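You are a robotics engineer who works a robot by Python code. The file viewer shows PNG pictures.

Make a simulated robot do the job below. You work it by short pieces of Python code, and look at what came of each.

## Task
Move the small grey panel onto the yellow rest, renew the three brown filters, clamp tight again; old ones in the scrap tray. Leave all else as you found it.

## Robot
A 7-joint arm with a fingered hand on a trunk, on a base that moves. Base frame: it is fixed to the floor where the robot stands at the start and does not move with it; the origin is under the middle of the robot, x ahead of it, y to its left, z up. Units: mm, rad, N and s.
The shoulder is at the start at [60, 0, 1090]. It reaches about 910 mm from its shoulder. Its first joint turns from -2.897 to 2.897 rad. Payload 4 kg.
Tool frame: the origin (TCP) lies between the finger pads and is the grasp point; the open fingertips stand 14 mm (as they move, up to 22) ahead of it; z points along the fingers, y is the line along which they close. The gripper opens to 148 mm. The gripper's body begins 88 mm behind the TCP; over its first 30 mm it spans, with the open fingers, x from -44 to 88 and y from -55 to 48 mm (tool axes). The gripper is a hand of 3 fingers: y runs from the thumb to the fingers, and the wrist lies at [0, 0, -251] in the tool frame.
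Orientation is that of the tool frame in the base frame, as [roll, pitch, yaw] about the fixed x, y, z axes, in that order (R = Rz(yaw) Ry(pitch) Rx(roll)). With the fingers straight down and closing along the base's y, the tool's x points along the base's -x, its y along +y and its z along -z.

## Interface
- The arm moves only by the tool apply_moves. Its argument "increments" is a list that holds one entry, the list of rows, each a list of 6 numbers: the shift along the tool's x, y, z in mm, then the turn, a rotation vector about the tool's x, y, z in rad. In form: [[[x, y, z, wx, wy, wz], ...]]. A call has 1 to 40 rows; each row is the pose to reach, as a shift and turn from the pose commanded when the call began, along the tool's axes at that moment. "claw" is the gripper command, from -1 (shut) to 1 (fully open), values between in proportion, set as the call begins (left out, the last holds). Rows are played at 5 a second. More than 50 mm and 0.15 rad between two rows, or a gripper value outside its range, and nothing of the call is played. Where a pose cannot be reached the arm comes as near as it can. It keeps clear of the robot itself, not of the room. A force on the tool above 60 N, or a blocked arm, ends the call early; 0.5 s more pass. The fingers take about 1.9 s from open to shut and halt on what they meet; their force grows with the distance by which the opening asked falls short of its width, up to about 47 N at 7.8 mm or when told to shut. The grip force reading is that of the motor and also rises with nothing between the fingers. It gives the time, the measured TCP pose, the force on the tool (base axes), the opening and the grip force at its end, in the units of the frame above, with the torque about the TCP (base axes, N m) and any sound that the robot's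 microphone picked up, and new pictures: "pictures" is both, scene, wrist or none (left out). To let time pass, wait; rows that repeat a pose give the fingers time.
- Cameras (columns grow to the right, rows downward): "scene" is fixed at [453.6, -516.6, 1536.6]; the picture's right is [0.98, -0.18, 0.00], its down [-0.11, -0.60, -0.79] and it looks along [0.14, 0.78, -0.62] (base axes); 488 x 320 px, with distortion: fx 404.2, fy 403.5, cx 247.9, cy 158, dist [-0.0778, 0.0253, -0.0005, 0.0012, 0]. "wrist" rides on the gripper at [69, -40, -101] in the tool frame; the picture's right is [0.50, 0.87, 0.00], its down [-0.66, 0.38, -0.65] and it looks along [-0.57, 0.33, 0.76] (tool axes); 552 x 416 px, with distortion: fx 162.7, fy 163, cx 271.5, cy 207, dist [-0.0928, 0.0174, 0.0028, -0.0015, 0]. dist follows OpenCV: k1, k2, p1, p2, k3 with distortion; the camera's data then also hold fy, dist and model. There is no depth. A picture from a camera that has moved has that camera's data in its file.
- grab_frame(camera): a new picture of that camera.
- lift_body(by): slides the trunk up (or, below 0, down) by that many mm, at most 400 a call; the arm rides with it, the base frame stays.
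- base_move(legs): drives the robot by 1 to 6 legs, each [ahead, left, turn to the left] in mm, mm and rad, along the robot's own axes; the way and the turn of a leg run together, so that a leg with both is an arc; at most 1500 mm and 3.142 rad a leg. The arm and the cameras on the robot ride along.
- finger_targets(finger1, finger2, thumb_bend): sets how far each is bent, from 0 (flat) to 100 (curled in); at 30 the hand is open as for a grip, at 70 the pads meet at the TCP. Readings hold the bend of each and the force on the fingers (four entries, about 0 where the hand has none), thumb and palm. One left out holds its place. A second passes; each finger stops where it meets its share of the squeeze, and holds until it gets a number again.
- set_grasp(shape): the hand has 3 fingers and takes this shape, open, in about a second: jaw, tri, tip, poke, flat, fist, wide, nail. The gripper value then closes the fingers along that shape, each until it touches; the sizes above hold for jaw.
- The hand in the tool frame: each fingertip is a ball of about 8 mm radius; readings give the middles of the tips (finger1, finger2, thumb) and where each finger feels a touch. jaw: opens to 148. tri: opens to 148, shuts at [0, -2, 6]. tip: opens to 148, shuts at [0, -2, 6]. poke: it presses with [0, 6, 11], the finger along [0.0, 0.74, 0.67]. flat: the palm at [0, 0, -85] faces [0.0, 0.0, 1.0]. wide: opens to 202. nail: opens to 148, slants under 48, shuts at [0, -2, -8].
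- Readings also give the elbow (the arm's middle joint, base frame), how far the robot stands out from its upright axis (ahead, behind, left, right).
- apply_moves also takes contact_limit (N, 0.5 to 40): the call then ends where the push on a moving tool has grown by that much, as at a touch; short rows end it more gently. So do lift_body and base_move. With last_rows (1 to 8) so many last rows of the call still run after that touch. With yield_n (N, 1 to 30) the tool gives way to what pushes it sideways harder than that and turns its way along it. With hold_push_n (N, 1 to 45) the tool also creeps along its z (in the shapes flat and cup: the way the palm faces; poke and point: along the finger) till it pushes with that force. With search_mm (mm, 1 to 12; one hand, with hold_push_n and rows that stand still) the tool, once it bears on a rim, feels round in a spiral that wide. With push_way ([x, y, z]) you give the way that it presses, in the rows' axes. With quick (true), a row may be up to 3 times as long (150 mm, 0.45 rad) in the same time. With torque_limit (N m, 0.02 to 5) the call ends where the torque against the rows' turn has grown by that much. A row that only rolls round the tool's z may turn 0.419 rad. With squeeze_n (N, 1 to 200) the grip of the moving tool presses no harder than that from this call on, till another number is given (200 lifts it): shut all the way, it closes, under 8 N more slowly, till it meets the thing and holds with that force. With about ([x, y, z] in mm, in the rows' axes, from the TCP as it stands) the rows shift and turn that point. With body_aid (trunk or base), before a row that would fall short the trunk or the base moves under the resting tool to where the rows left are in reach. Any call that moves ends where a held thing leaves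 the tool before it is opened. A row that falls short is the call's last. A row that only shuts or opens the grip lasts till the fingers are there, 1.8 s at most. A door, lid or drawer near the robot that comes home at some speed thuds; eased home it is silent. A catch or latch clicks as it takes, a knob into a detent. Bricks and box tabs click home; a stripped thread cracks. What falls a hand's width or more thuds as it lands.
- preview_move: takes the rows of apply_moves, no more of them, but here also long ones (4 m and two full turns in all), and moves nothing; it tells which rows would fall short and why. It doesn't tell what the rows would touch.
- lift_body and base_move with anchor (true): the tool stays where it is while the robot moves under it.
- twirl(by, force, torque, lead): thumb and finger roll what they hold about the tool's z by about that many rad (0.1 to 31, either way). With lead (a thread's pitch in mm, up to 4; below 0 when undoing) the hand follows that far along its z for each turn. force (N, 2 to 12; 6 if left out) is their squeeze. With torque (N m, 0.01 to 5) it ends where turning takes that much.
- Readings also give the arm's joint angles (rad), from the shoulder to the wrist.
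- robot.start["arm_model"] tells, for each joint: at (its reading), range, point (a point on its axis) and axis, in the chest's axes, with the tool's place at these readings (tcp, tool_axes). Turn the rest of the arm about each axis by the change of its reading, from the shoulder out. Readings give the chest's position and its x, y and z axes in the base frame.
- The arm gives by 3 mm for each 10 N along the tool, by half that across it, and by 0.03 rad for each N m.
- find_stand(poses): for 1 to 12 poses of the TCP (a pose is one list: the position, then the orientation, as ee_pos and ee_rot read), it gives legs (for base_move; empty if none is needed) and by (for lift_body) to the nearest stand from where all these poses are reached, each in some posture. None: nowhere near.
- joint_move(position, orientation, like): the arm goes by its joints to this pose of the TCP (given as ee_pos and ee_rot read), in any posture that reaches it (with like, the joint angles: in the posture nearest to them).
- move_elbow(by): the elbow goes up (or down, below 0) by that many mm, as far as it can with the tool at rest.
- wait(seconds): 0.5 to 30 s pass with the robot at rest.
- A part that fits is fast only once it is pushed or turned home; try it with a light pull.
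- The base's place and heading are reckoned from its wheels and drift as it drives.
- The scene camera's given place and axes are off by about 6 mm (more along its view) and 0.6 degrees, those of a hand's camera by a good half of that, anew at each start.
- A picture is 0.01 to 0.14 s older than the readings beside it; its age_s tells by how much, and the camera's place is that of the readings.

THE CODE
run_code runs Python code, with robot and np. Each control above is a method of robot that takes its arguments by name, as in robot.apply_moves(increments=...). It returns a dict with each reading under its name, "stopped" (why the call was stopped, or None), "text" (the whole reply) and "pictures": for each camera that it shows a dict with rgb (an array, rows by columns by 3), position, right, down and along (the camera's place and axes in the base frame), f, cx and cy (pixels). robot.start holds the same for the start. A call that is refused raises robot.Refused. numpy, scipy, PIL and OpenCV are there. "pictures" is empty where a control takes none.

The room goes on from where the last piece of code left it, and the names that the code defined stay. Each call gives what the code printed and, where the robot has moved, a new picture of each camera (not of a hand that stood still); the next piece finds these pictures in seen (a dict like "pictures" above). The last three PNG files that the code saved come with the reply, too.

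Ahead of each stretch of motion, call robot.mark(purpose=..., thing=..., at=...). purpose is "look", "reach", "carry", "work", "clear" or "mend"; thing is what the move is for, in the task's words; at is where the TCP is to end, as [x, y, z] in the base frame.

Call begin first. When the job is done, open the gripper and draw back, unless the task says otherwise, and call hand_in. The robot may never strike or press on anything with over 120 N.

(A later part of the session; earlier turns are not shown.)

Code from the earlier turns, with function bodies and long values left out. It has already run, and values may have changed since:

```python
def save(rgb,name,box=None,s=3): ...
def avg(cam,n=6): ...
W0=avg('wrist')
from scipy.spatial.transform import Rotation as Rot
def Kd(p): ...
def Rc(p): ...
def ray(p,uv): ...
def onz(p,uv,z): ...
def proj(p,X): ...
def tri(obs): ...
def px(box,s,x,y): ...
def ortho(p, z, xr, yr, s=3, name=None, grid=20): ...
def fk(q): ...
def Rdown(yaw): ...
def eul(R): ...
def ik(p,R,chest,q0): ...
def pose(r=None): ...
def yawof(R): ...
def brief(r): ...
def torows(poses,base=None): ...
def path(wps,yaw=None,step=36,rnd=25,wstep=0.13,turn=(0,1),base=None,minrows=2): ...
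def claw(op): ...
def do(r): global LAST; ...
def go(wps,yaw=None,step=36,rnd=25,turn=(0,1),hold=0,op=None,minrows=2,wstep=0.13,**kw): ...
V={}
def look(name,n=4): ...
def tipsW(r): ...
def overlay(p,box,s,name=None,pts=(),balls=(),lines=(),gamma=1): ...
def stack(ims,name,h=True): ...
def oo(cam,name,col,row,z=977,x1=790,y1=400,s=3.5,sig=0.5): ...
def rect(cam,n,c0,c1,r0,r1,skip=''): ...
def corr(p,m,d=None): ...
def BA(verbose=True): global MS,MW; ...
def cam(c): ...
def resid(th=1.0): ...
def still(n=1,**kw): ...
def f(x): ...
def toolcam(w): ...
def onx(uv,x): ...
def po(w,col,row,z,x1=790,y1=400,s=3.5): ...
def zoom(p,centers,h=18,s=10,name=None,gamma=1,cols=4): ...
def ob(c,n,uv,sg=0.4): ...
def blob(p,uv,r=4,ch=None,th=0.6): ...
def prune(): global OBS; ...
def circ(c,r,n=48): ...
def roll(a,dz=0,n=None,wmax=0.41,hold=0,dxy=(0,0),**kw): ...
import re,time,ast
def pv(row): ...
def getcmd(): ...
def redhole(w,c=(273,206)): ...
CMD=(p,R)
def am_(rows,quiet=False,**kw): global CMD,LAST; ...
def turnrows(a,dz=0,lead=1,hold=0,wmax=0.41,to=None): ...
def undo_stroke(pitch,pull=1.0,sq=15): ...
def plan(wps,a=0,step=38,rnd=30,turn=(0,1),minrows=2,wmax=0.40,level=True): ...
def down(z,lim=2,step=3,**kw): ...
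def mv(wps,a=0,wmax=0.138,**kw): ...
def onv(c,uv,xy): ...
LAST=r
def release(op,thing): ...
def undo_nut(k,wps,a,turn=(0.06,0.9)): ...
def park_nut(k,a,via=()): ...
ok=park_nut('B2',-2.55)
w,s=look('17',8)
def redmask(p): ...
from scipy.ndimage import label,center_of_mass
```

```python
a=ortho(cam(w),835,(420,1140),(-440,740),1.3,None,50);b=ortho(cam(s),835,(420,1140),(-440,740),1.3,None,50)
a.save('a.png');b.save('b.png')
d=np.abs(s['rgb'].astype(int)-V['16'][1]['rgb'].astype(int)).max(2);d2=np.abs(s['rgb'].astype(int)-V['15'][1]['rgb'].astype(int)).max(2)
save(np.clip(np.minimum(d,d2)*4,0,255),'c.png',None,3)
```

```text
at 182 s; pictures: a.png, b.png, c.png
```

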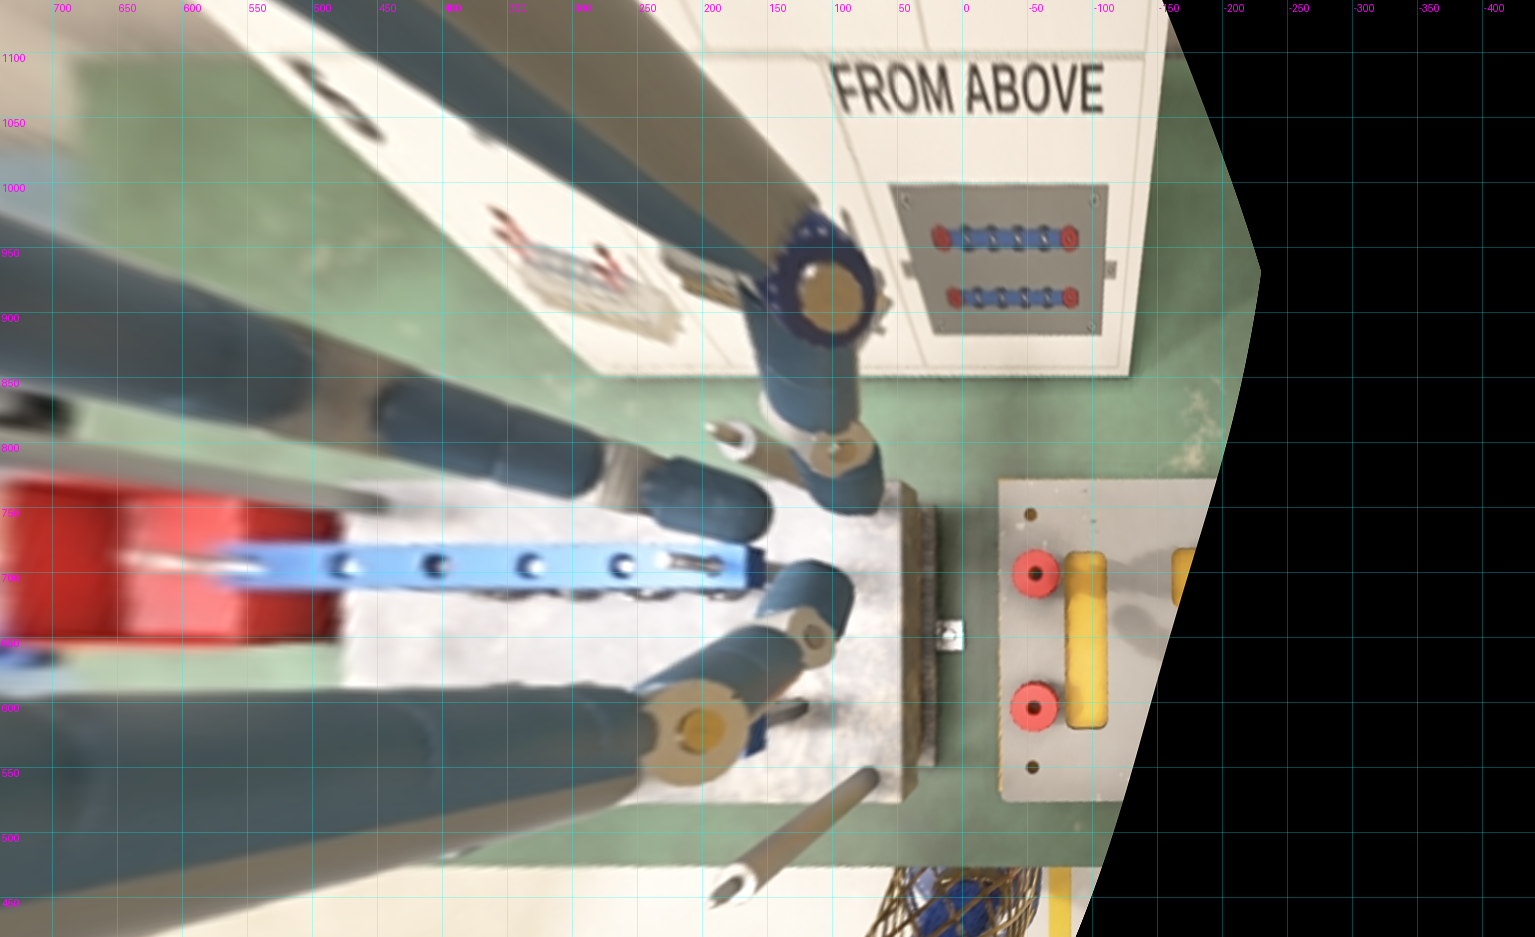

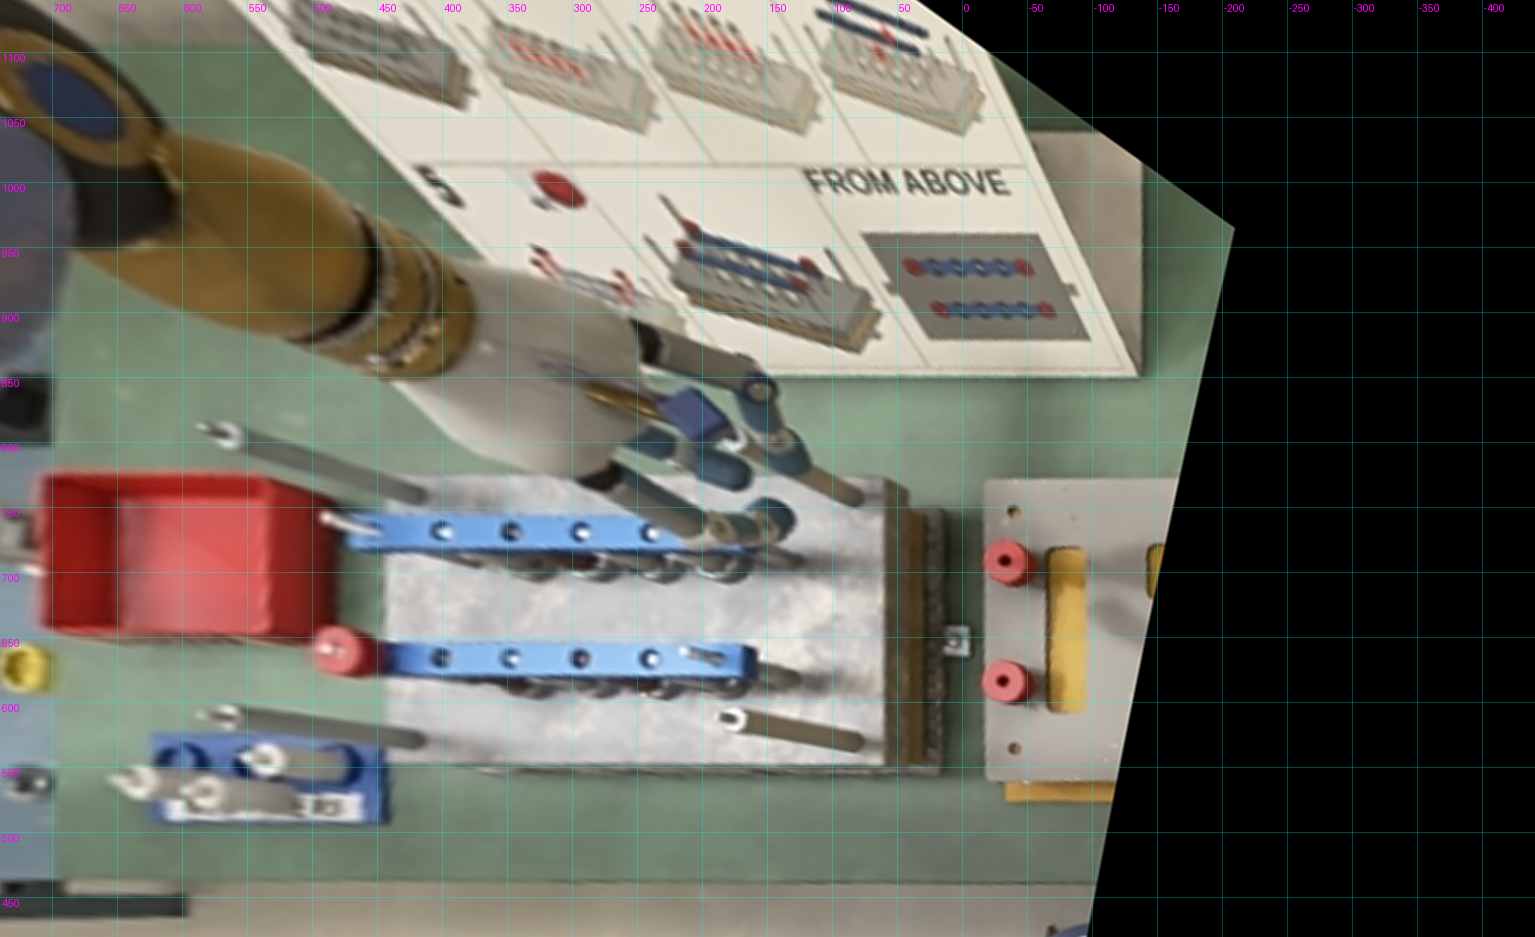

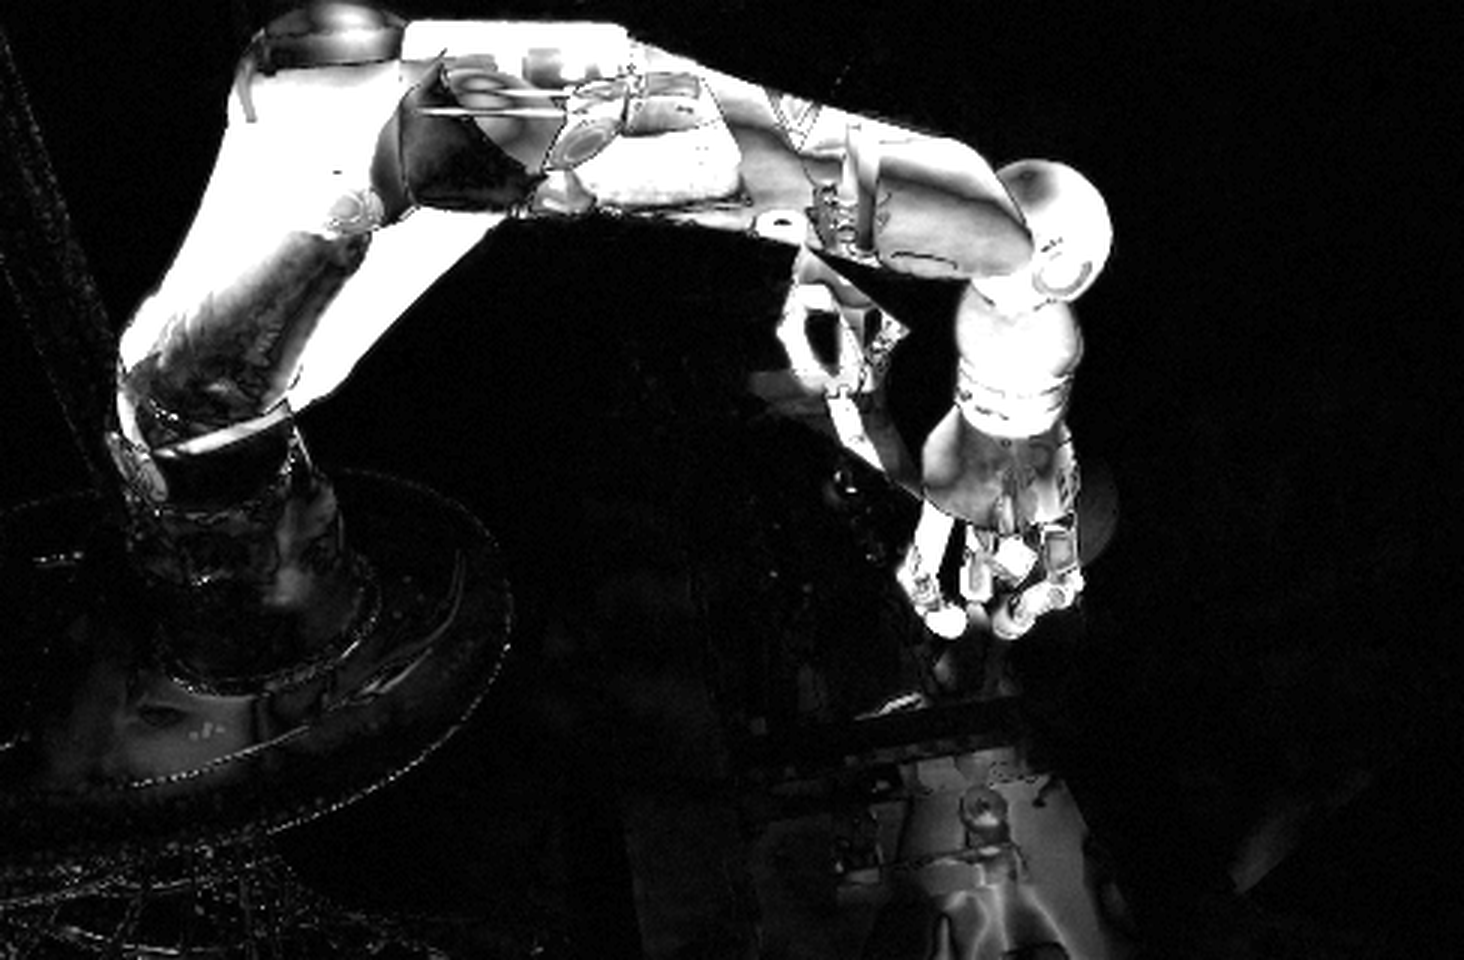

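```python
robot.mark(purpose='mend',thing='dropped clamp nut',at=[608.6,313.7,1060])
mv([(660,120,1070),(608.6,313.7,1060)],-2.6,rnd=80,op=44)
w,s=look('18',6);save(w['rgb'],'a.png',None,3);save(s['rgb'],'b.png',None,3.3)
```

```text
t 186.4 stop: None pos [609.6, 313.5, 1058.6] rot [-3.136, 0.004, 1.304] yaw -1.838 F [0.8, -0.2, 1.6] T [-0.01, 0.06, -0.03] open 44.9 grip 0.0
   tips [[26.3, 14.7, 5.5], [-26.2, 15.4, 5.8], [0.1, -28.5, 5.8]] ff [0.0, 0.1, 0.0, 0.0, 0.1, 0.1] q [0.133, 0.244, 0.586, 1.785, -0.147, 1.161, 0.77]
   > joints allow a turn about the tool's z of: [2.269, -4.538]
   cmd [ 608.6  313.7 1060. ] [-3.1416  0.      1.3053]
at 186 s; pictures: scene, wrist, a.png, b.png
```

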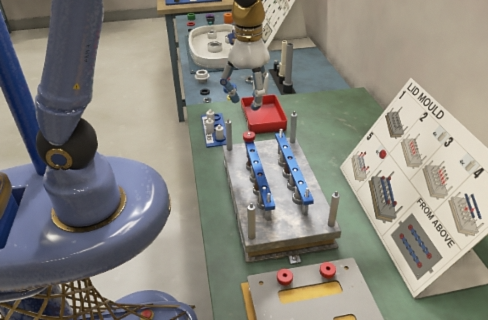

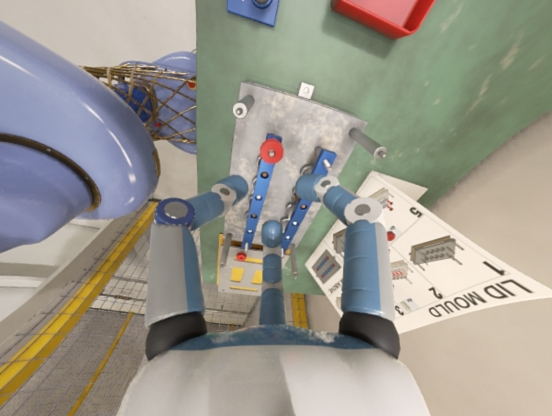

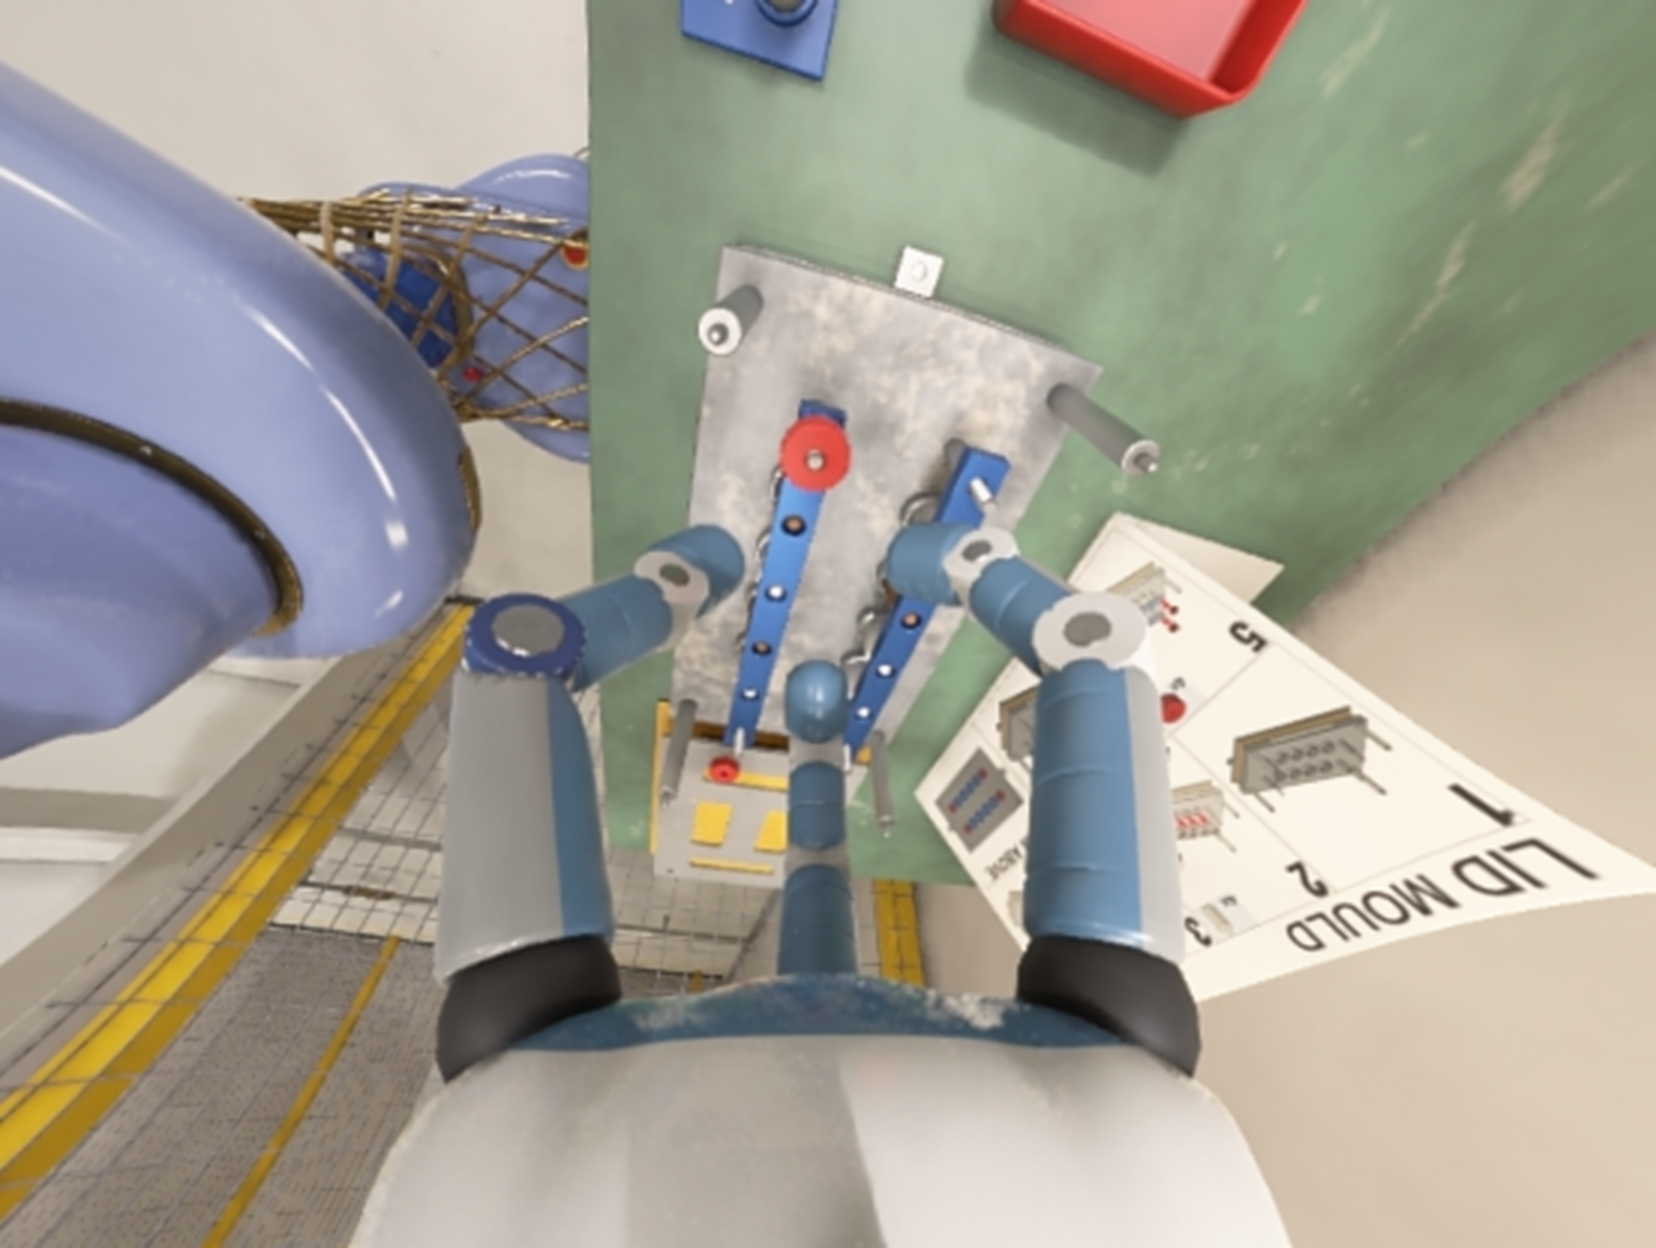

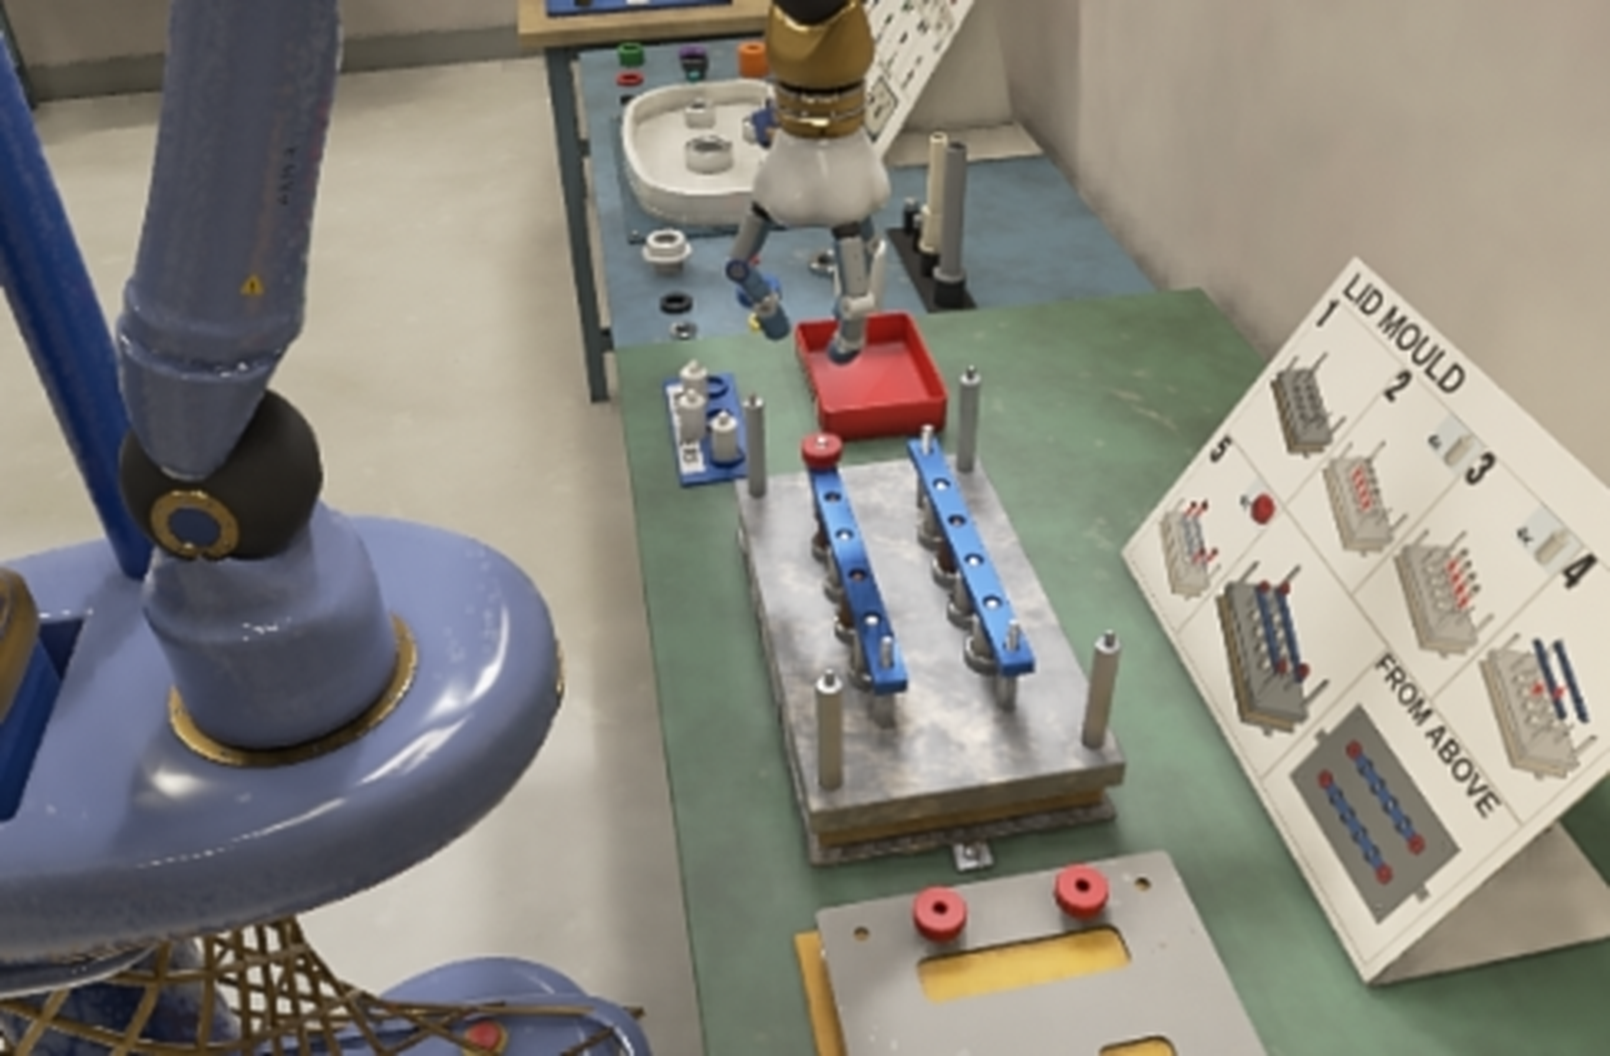

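```python
w,s=look('18',16)
save(w['rgb'],'a.png',(110,40,210,165),11)
c=cam(w)
for z in (0,100,150,200,250,300,400): print(z,onz(c,(157.2,124.2),z).round(),onz(c,(191,83.5),z).round())
print('estop',tri([(c,(191,83.5)),(cam(s),(147,313))]))
save(s['rgb'],'b.png',(0,250,220,320),7)
stack([overlay(V['17'][0],(395,40,500,165),7),overlay(W0,(250,0,350,125),7)],'c.png')
```

```text
0 [-117.  -39.    0.] [124. 251.   0.]
100 [-56.  -2. 100.] [164. 264. 100.]
150 [-26.  17. 150.] [184. 270. 150.]
200 [  5.  36. 200.] [204. 276. 200.]
250 [ 35.  55. 250.] [224. 283. 250.]
300 [ 66.  73. 300.] [244. 289. 300.]
400 [126. 111. 400.] [284. 301. 400.]
estop (array([240.86782896, 286.07990698, 283.98380846]), [3.259784481564679, 3.2597844815645622])
at 186 s; pictures: a.png, b.png, c.png
```

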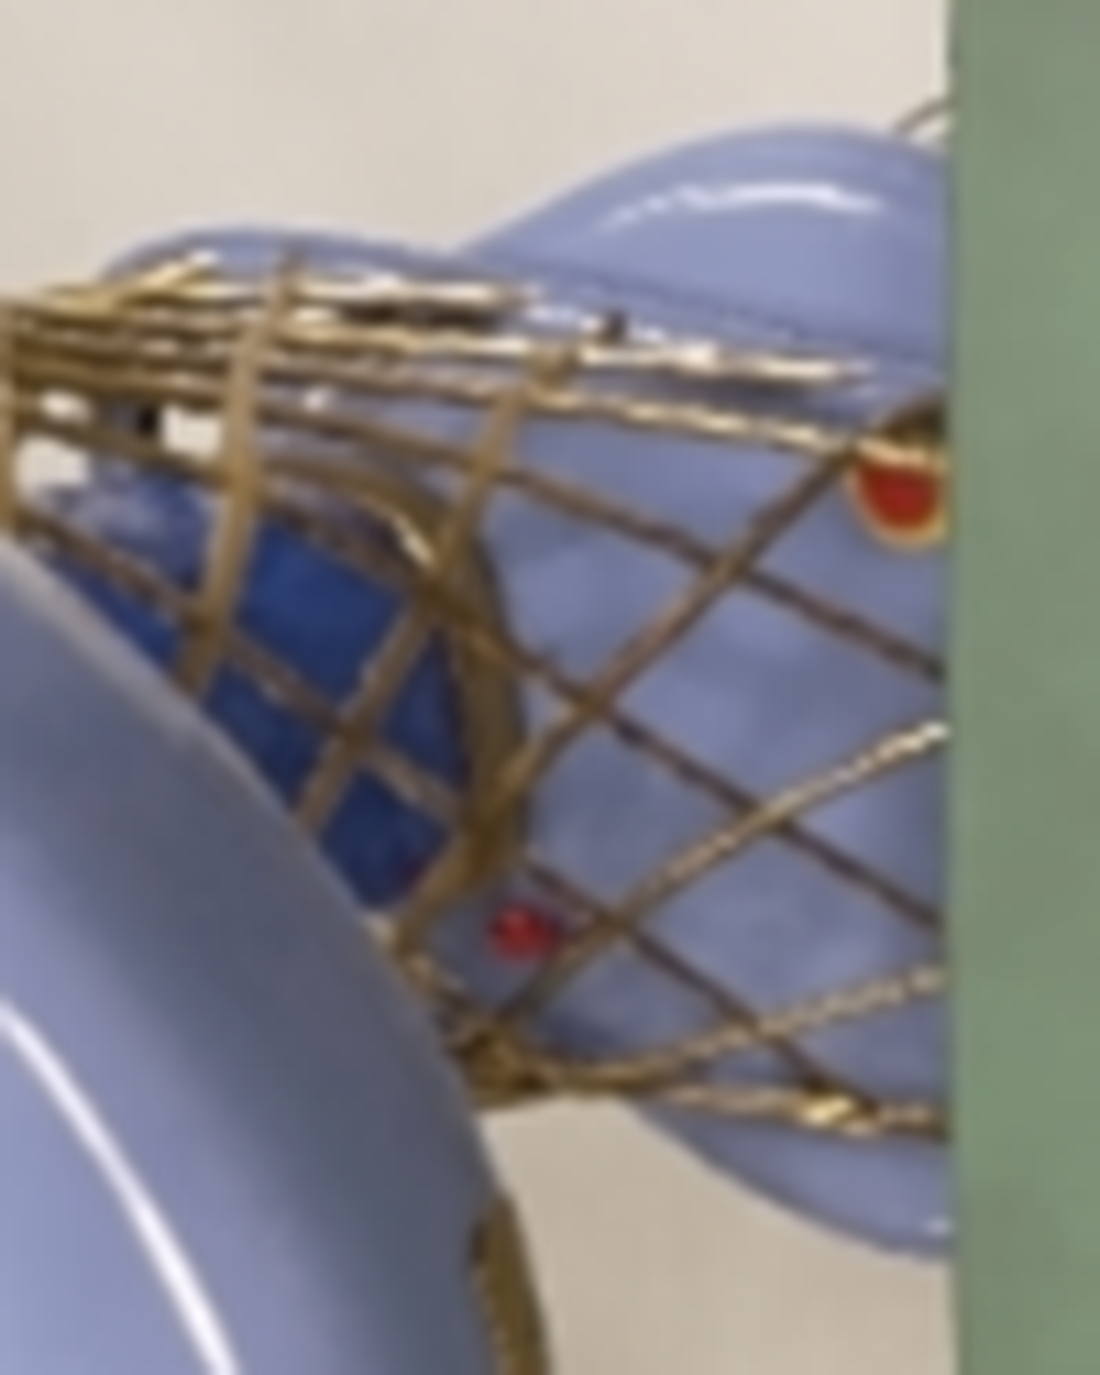

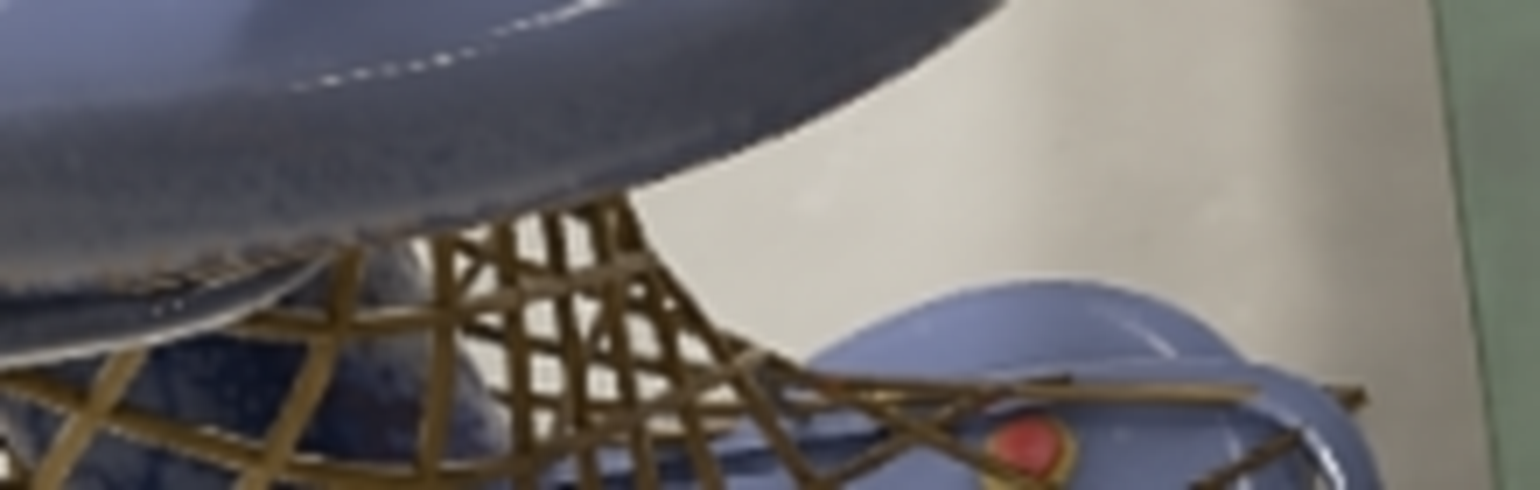

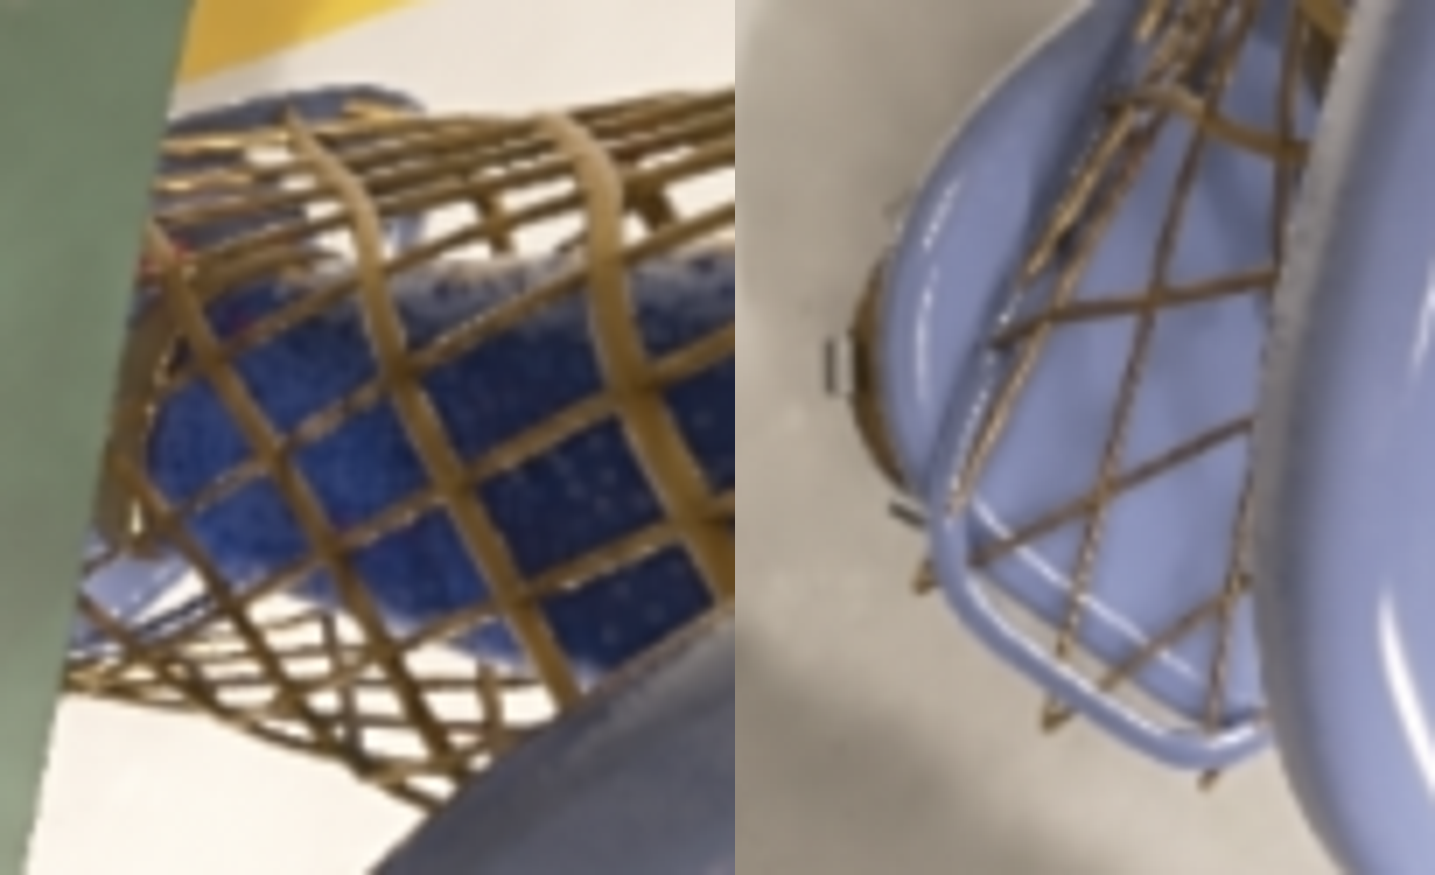

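```python
def redness(p):
    g=p['rgb'].astype(float);return g[...,0]-(g[...,1]+g[...,2])/2-0.7*np.abs(g[...,1]-g[...,2])
w17=V['17'][0];rd=redness(w17)[70:85,412:428];i=np.unravel_index(rd.argmax(),rd.shape);print(412+i[1],70+i[0],rd.max())
X,e=tri([(cam(V['18'][0]),(157.2,124.2)),(cam(w17),(417.8,76.8))]);print(X,e);NUTX=X
ims=[]
for k in ['2','9','12','14','16','17','18']:
    c=cam(V[k][0]);uv=proj(c,X)[0];print(k,uv)
    if 0<uv[0]<552 and 0<uv[1]<416: ims.append(zoom(c,[uv],20,9))
stack(ims[:4],'a.png');stack(ims[4:],'b.png') if len(ims)>4 else None
print(proj(cam('S'),X))
```

```text
420 75 38.2
[ 53.70265002  65.56783563 277.29312167] [1.714087930997516, 1.7140879309975128]
2 [124.07391689  54.28666965]
9 [319.43808135 186.12753798]
12 [386.34442501 131.22627532]
14 [397.84209137 137.05304782]
16 [376.23054597 175.15480138]
17 [418.31395202  76.62171475]
18 [157.5544002  124.14256431]
[[ 83.82838281 388.86965357]]
at 186 s; pictures: a.png, b.png
```

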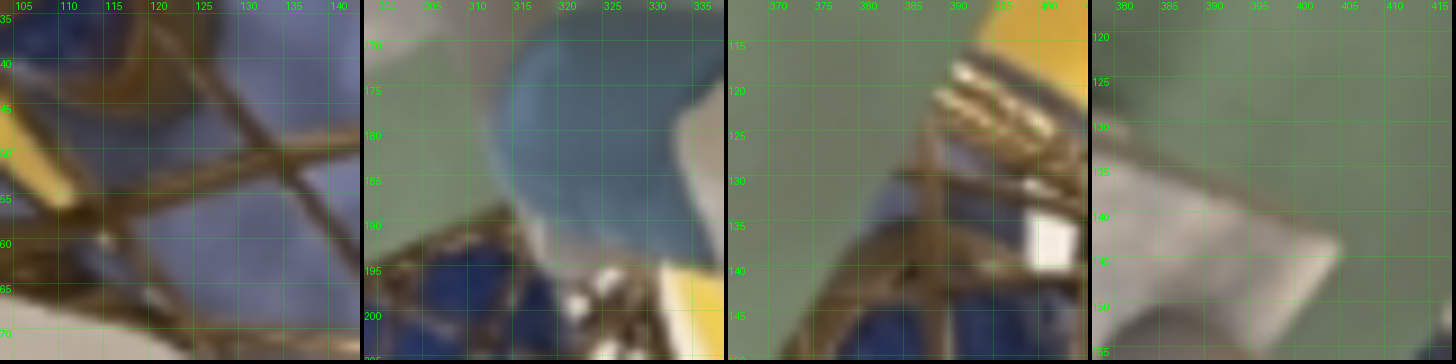

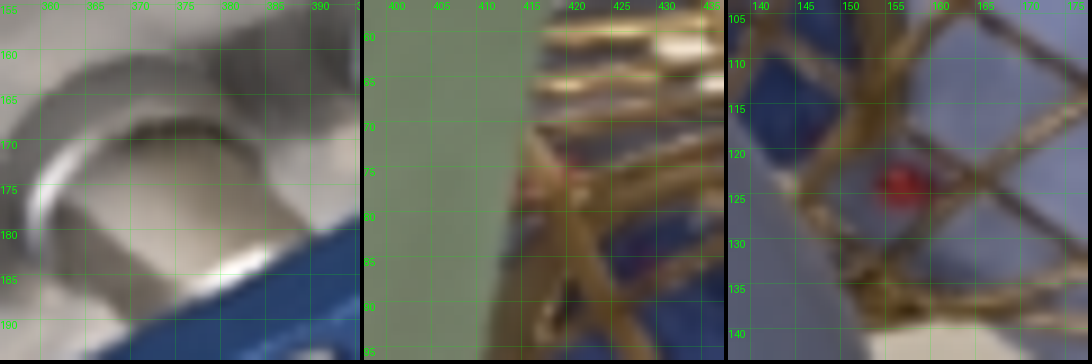

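```python
def Rtool(az,el,roll=0):
    """tool z points from outside (bearing az as seen from the target) inward, el below the horizontal; roll 0: thumb below"""
    z=-np.array([np.cos(az)*np.cos(el),np.sin(az)*np.cos(el),np.sin(el)])
    y=np.array([-np.cos(az)*np.sin(el),-np.sin(az)*np.sin(el),np.cos(el)])
    x=np.cross(y,z);return np.stack([x,y,z],1)@Rot.from_rotvec([0,0,roll]).as_matrix()
def pvpose(p,R):
    return robot.preview_move(increments=[torows([(p,R)],CMD)])['text']
for az in (-90,-60,-120):
    for el in (20,45,70):
        R=Rtool(np.radians(az),np.radians(el));p=np.array([54,66,280.])
        print(az,el,pvpose(p,R).replace('\n',' | ')[:520])
        print('    ',robot.find_stand(poses=[[float(v) for v in np.r_[p,eul(R)]]])['text'].replace('\n',' | '))
```

```text
-90 20 would fall short: row 1 (row 1: joint 4 at its end (1 is at the shoulder); short by 808.0 mm and 1.71 rad; no clear posture reaches the last pose from here; it does with the base 212.0 mm ahead and -212.0 to the left and the trunk moved by -300.0; with body_aid the robot looks for a place from which the rows are in reach) | fingertips at the last pose, as now bent (base frame): [[23.0, 77.0, 295.0], [75.0, 77.0, 295.0], [49.0, 61.0, 253.0]]
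     legs: [[150.0, 0.0, 0.0]] | by: -500.0
-90 45 would fall short: row 1 (row 1: joint 4 at its end (1 is at the shoulder); short by 787.0 mm and 1.553 rad; no clear posture reaches the last pose from here; it does with the base 200.0 mm ahead and 0.0 to the left and the trunk moved by -300.0; with body_aid the robot looks for a place from which the rows are in reach) | fingertips at the last pose, as now bent (base frame): [[23.0, 81.0, 289.0], [75.0, 81.0, 289.0], [49.0, 49.0, 257.0]]
     legs: [[0.0, 150.0, 0.0]] | by: -400.0
-90 70 would fall short: row 1 (row 1: joint 4 at its end (1 is at the shoulder); short by 759.0 mm and 1.431 rad; no clear posture reaches the last pose from here; it does with the base 200.0 mm ahead and 0.0 to the left and the trunk moved by -150.0; with body_aid the robot looks for a place from which the rows are in reach) | fingertips at the last pose, as now bent (base frame): [[23.0, 82.0, 283.0], [75.0, 82.0, 282.0], [49.0, 40.0, 267.0]]
     legs: [[75.0, 75.0, 0.0]] | by: -200.0
-60 20 would fall short: row 1 (row 1: joint 4 at its end (1 is at the shoulder); short by 799.0 mm and 2.025 rad; no clear posture reaches the last pose from here; it does with the base 200.0 mm ahead and 0.0 to the left and the trunk moved by -300.0; with body_aid the robot looks for a place from which the rows are in reach) | fingertips at the last pose, as now bent (base frame): [[21.0, 62.0, 295.0], [66.0, 88.0, 295.0], [51.0, 62.0, 253.0]]
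     legs: [[0.0, 150.0, 0.0]] | by: -500.0
-60 45 would fall short: row 1 (row 1: joint 4 at its end (1 is at the shoulder); short by 779.0 mm and 1.902 rad; no clear posture reaches the last pose from here; it does with the base 200.0 mm ahead and 0.0 to the left and the trunk moved by -150.0; with body_aid the robot looks for a place from which the rows are in reach) | fingertips at the last pose, as now bent (base frame): [[19.0, 66.0, 290.0], [64.0, 92.0, 289.0], [57.0, 51.0, 257.0]]
     legs: [[0.0, 150.0, 0.0]] | by: -300.0
-60 70 would fall short: row 1 (row 1: joint 4 at its end (1 is at the shoulder); short by 754.0 mm and 1.815 rad; no clear posture reaches the last pose from here; it does with the base 200.0 mm ahead and 0.0 to the left and the trunk moved by -150.0; with body_aid the robot looks for a place from which the rows are in reach) | fingertips at the last pose, as now bent (base frame): [[18.0, 67.0, 283.0], [63.0, 93.0, 282.0], [62.0, 43.0, 267.0]]
     legs: [[0.0, 150.0, 0.0]] | by: -200.0
-120 20 would fall short: row 1 (row 1: joint 4 at its end (1 is at the shoulder); short by 811.0 mm and 1.414 rad; no clear posture reaches the last pose from here; it does with the base -450.0 mm ahead and 0.0 to the left and the trunk moved by -300.0; with body_aid the robot looks for a place from which the rows are in reach) | fingertips at the last pose, as now bent (base frame): [[32.0, 88.0, 295.0], [77.0, 62.0, 295.0], [46.0, 62.0, 253.0]]
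     legs: [[-225.0, 150.0, 0.0]] | by: -500.0
-120 45 would fall short: row 1 (row 1: joint 4 at its end (1 is at the shoulder); short by 790.0 mm and 1.187 rad; no clear posture reaches the last pose from here; it does with the base 0.0 mm ahead and 200.0 to the left and the trunk moved by -300.0; with body_aid the robot looks for a place from which the rows are in reach) | fingertips at the last pose, as now bent (base frame): [[34.0, 92.0, 289.0], [79.0, 66.0, 289.0], [40.0, 51.0, 258.0]]
     legs: [[0.0, 150.0, 0.0]] | by: -400.0
-120 70 would fall short: row 1 (row 1: joint 4 at its end (1 is at the shoulder); short by 761.0 mm and 1.047 rad; no clear posture reaches the last pose from here; it does with the base 71.0 mm ahead and 71.0 to the left and the trunk moved by -150.0; with body_aid the robot looks for a place from which the rows are in reach) | fingertips at the last pose, as now bent (base frame): [[34.0, 93.0, 283.0], [79.0, 67.0, 282.0], [36.0, 43.0, 267.0]]
     legs: [[75.0, 75.0, 0.0]] | by: -200.0
at 186 s; pictures: scene, wrist
```

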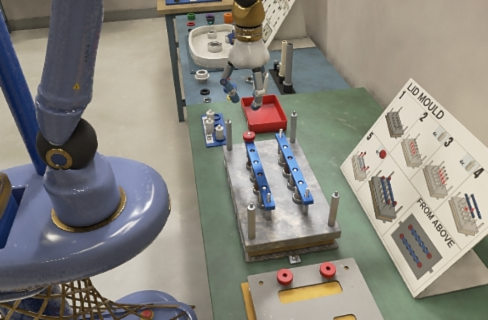

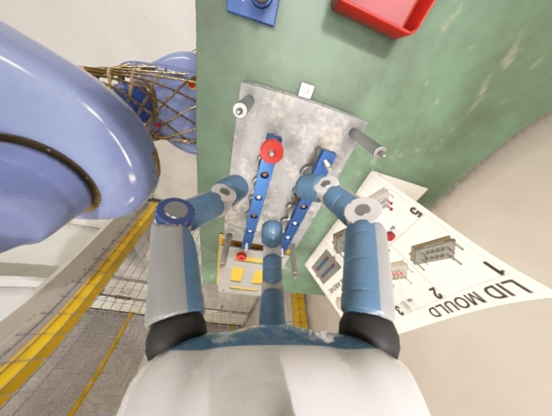

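```python
ortho(cam(V['18'][0]),270,(-250,500),(-200,550),1.5,'a.png',50)
stack([ortho(cam('1'),270,(-250,500),(-200,550),1.0,None,50),ortho(cam('2'),270,(-250,500),(-200,550),1.0,None,50)],'b.png')
def fs(p,R):
    r=robot.find_stand(poses=[[float(v) for v in np.r_[p,eul(R)]]]);return r.get('legs'),r.get('by')
t0=time.time()
for el in (10,30,50,70,90):
    R=Rtool(np.radians(-90),np.radians(el))
    print(el,[(z,fs(np.array([54,66,z]),R)) for z in (280,320,380,450)])
print(time.time()-t0)
```

```text
10 [(280, ([[150.0, 0.0, 0.0]], -500.0)), (320, ([[75.0, 75.0, 0.0]], -500.0)), (380, ([[-75.0, 0.0, 0.0]], -300.0)), (450, ([[-75.0, 0.0, 0.0]], -200.0))]
30 [(280, ([[0.0, 150.0, 0.0]], -500.0)), (320, ([[-75.0, -75.0, 0.0]], -200.0)), (380, ([[-75.0, 0.0, 0.0]], -200.0)), (450, ([[-75.0, 0.0, 0.0]], -100.0))]
50 [(280, ([[0.0, 150.0, 0.0]], -400.0)), (320, ([[-75.0, -75.0, 0.0]], -100.0)), (380, ([[-75.0, 0.0, 0.0]], -100.0)), (450, ([[-75.0, 0.0, 0.0]], 0.0))]
70 [(280, ([[75.0, 75.0, 0.0]], -200.0)), (320, ([[-75.0, 0.0, 0.0]], -100.0)), (380, ([[-75.0, 0.0, 0.0]], 0.0)), (450, ([[-75.0, 0.0, 0.0]], 0.0))]
90 [(280, ([[0.0, 75.0, 0.0]], -100.0)), (320, ([[-75.0, 0.0, 0.0]], -100.0)), (380, ([[0.0, 75.0, 0.0]], 0.0)), (450, ([[0.0, 75.0, 0.0]], 0.0))]
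7.490397214889526
at 186 s; pictures: scene, wrist, a.png, b.png
```

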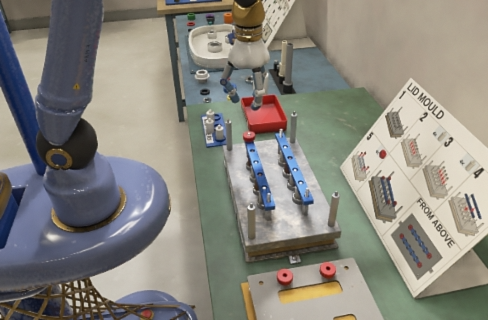

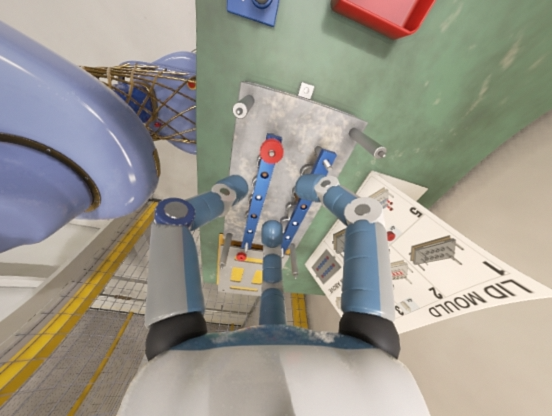

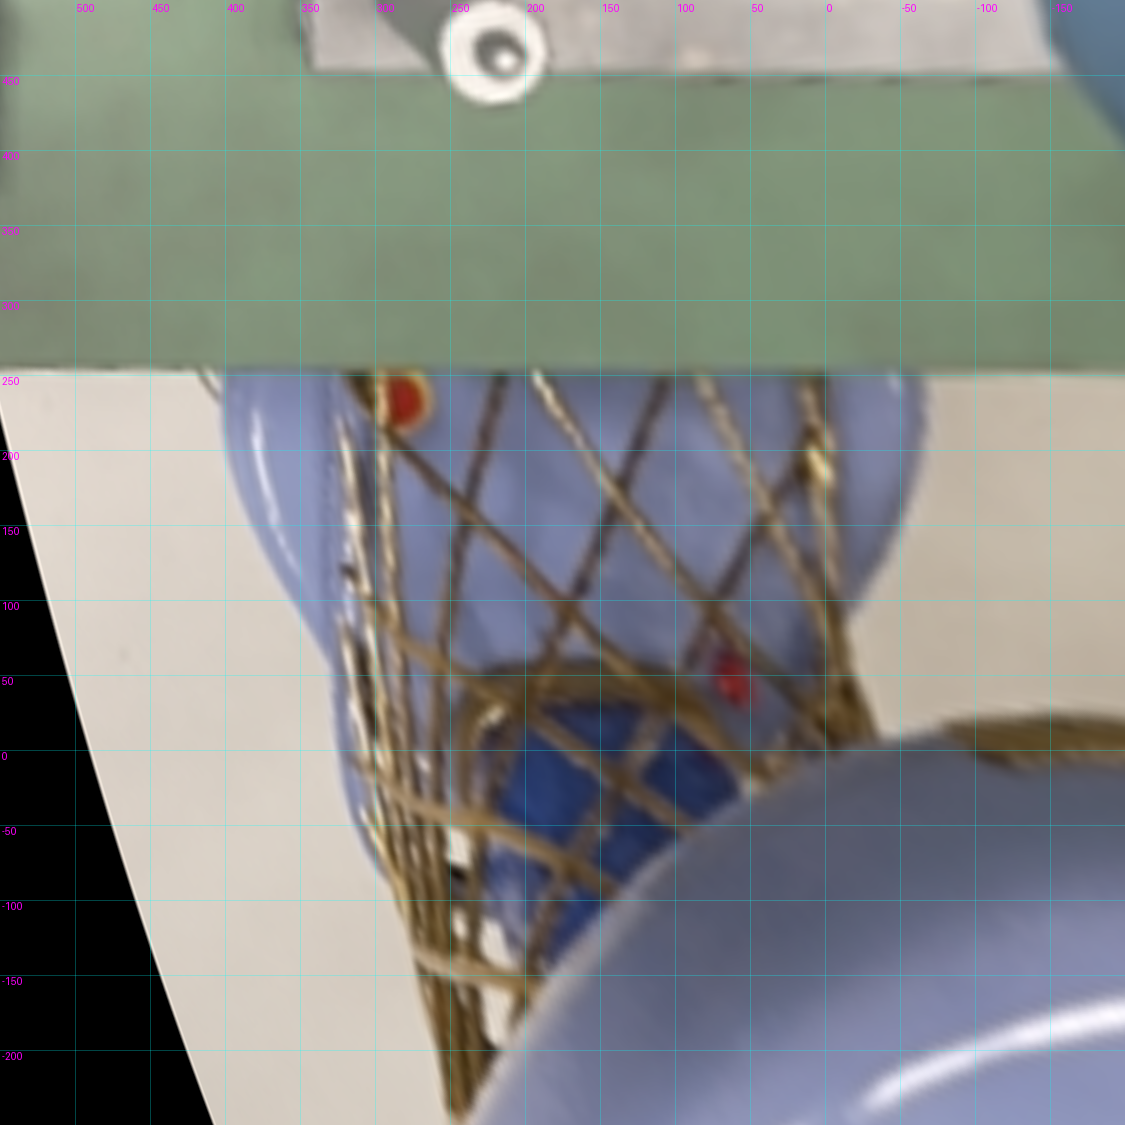

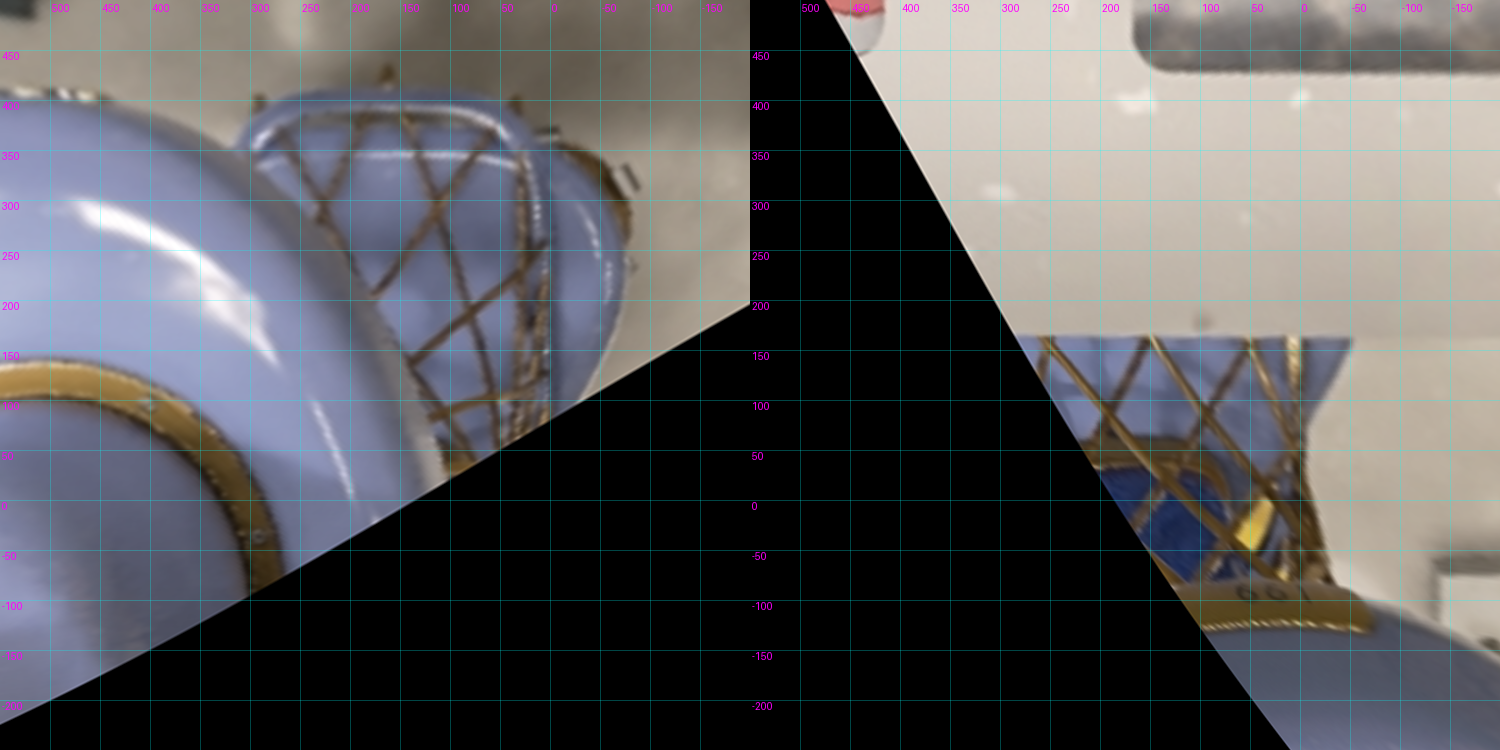

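```python
def okp(p,R):
    l,b=fs(np.array(p,float),R);return (l is not None and len(l)==0),b
def bis(f,bad,good,n=5):
    if not f(good): return None
    if f(bad): return bad
    for i in range(n):
        m=(bad+good)/2
        if f(m): good=m
        else: bad=m
    return round(good,1)
t0=time.time()
for el in (35,60,85):
  for roll in (0,60,180):
    R=Rtool(np.radians(-90),np.radians(el),np.radians(roll))
    zmin=bis(lambda z:okp((150,60,z),R)[0],260,380)
    xmin=bis(lambda x:okp((x,66,350),R)[0],30,170)
    ymax=bis(lambda y:okp((54,y,350),R)[0],80,-40)
    print(el,roll,'zmin',zmin,'xmin',xmin,'ymax',ymax,round(time.time()-t0))
```

```text
35 0 zmin 301.2 xmin 100.0 ymax 53.8 8
35 60 zmin 290.0 xmin 69.4 ymax 46.2 16
35 180 zmin 290.0 xmin 69.4 ymax 46.2 25
60 0 zmin 293.8 xmin 108.8 ymax 53.8 32
60 60 zmin 290.0 xmin 69.4 ymax 35.0 40
60 180 zmin 290.0 xmin 69.4 ymax 38.8 49
85 0 zmin 282.5 xmin 117.5 ymax 38.8 57
85 60 zmin 282.5 xmin 148.1 ymax 16.2 66
85 180 zmin 282.5 xmin 100.0 ymax 12.5 74
at 186 s; pictures: scene, wrist
```

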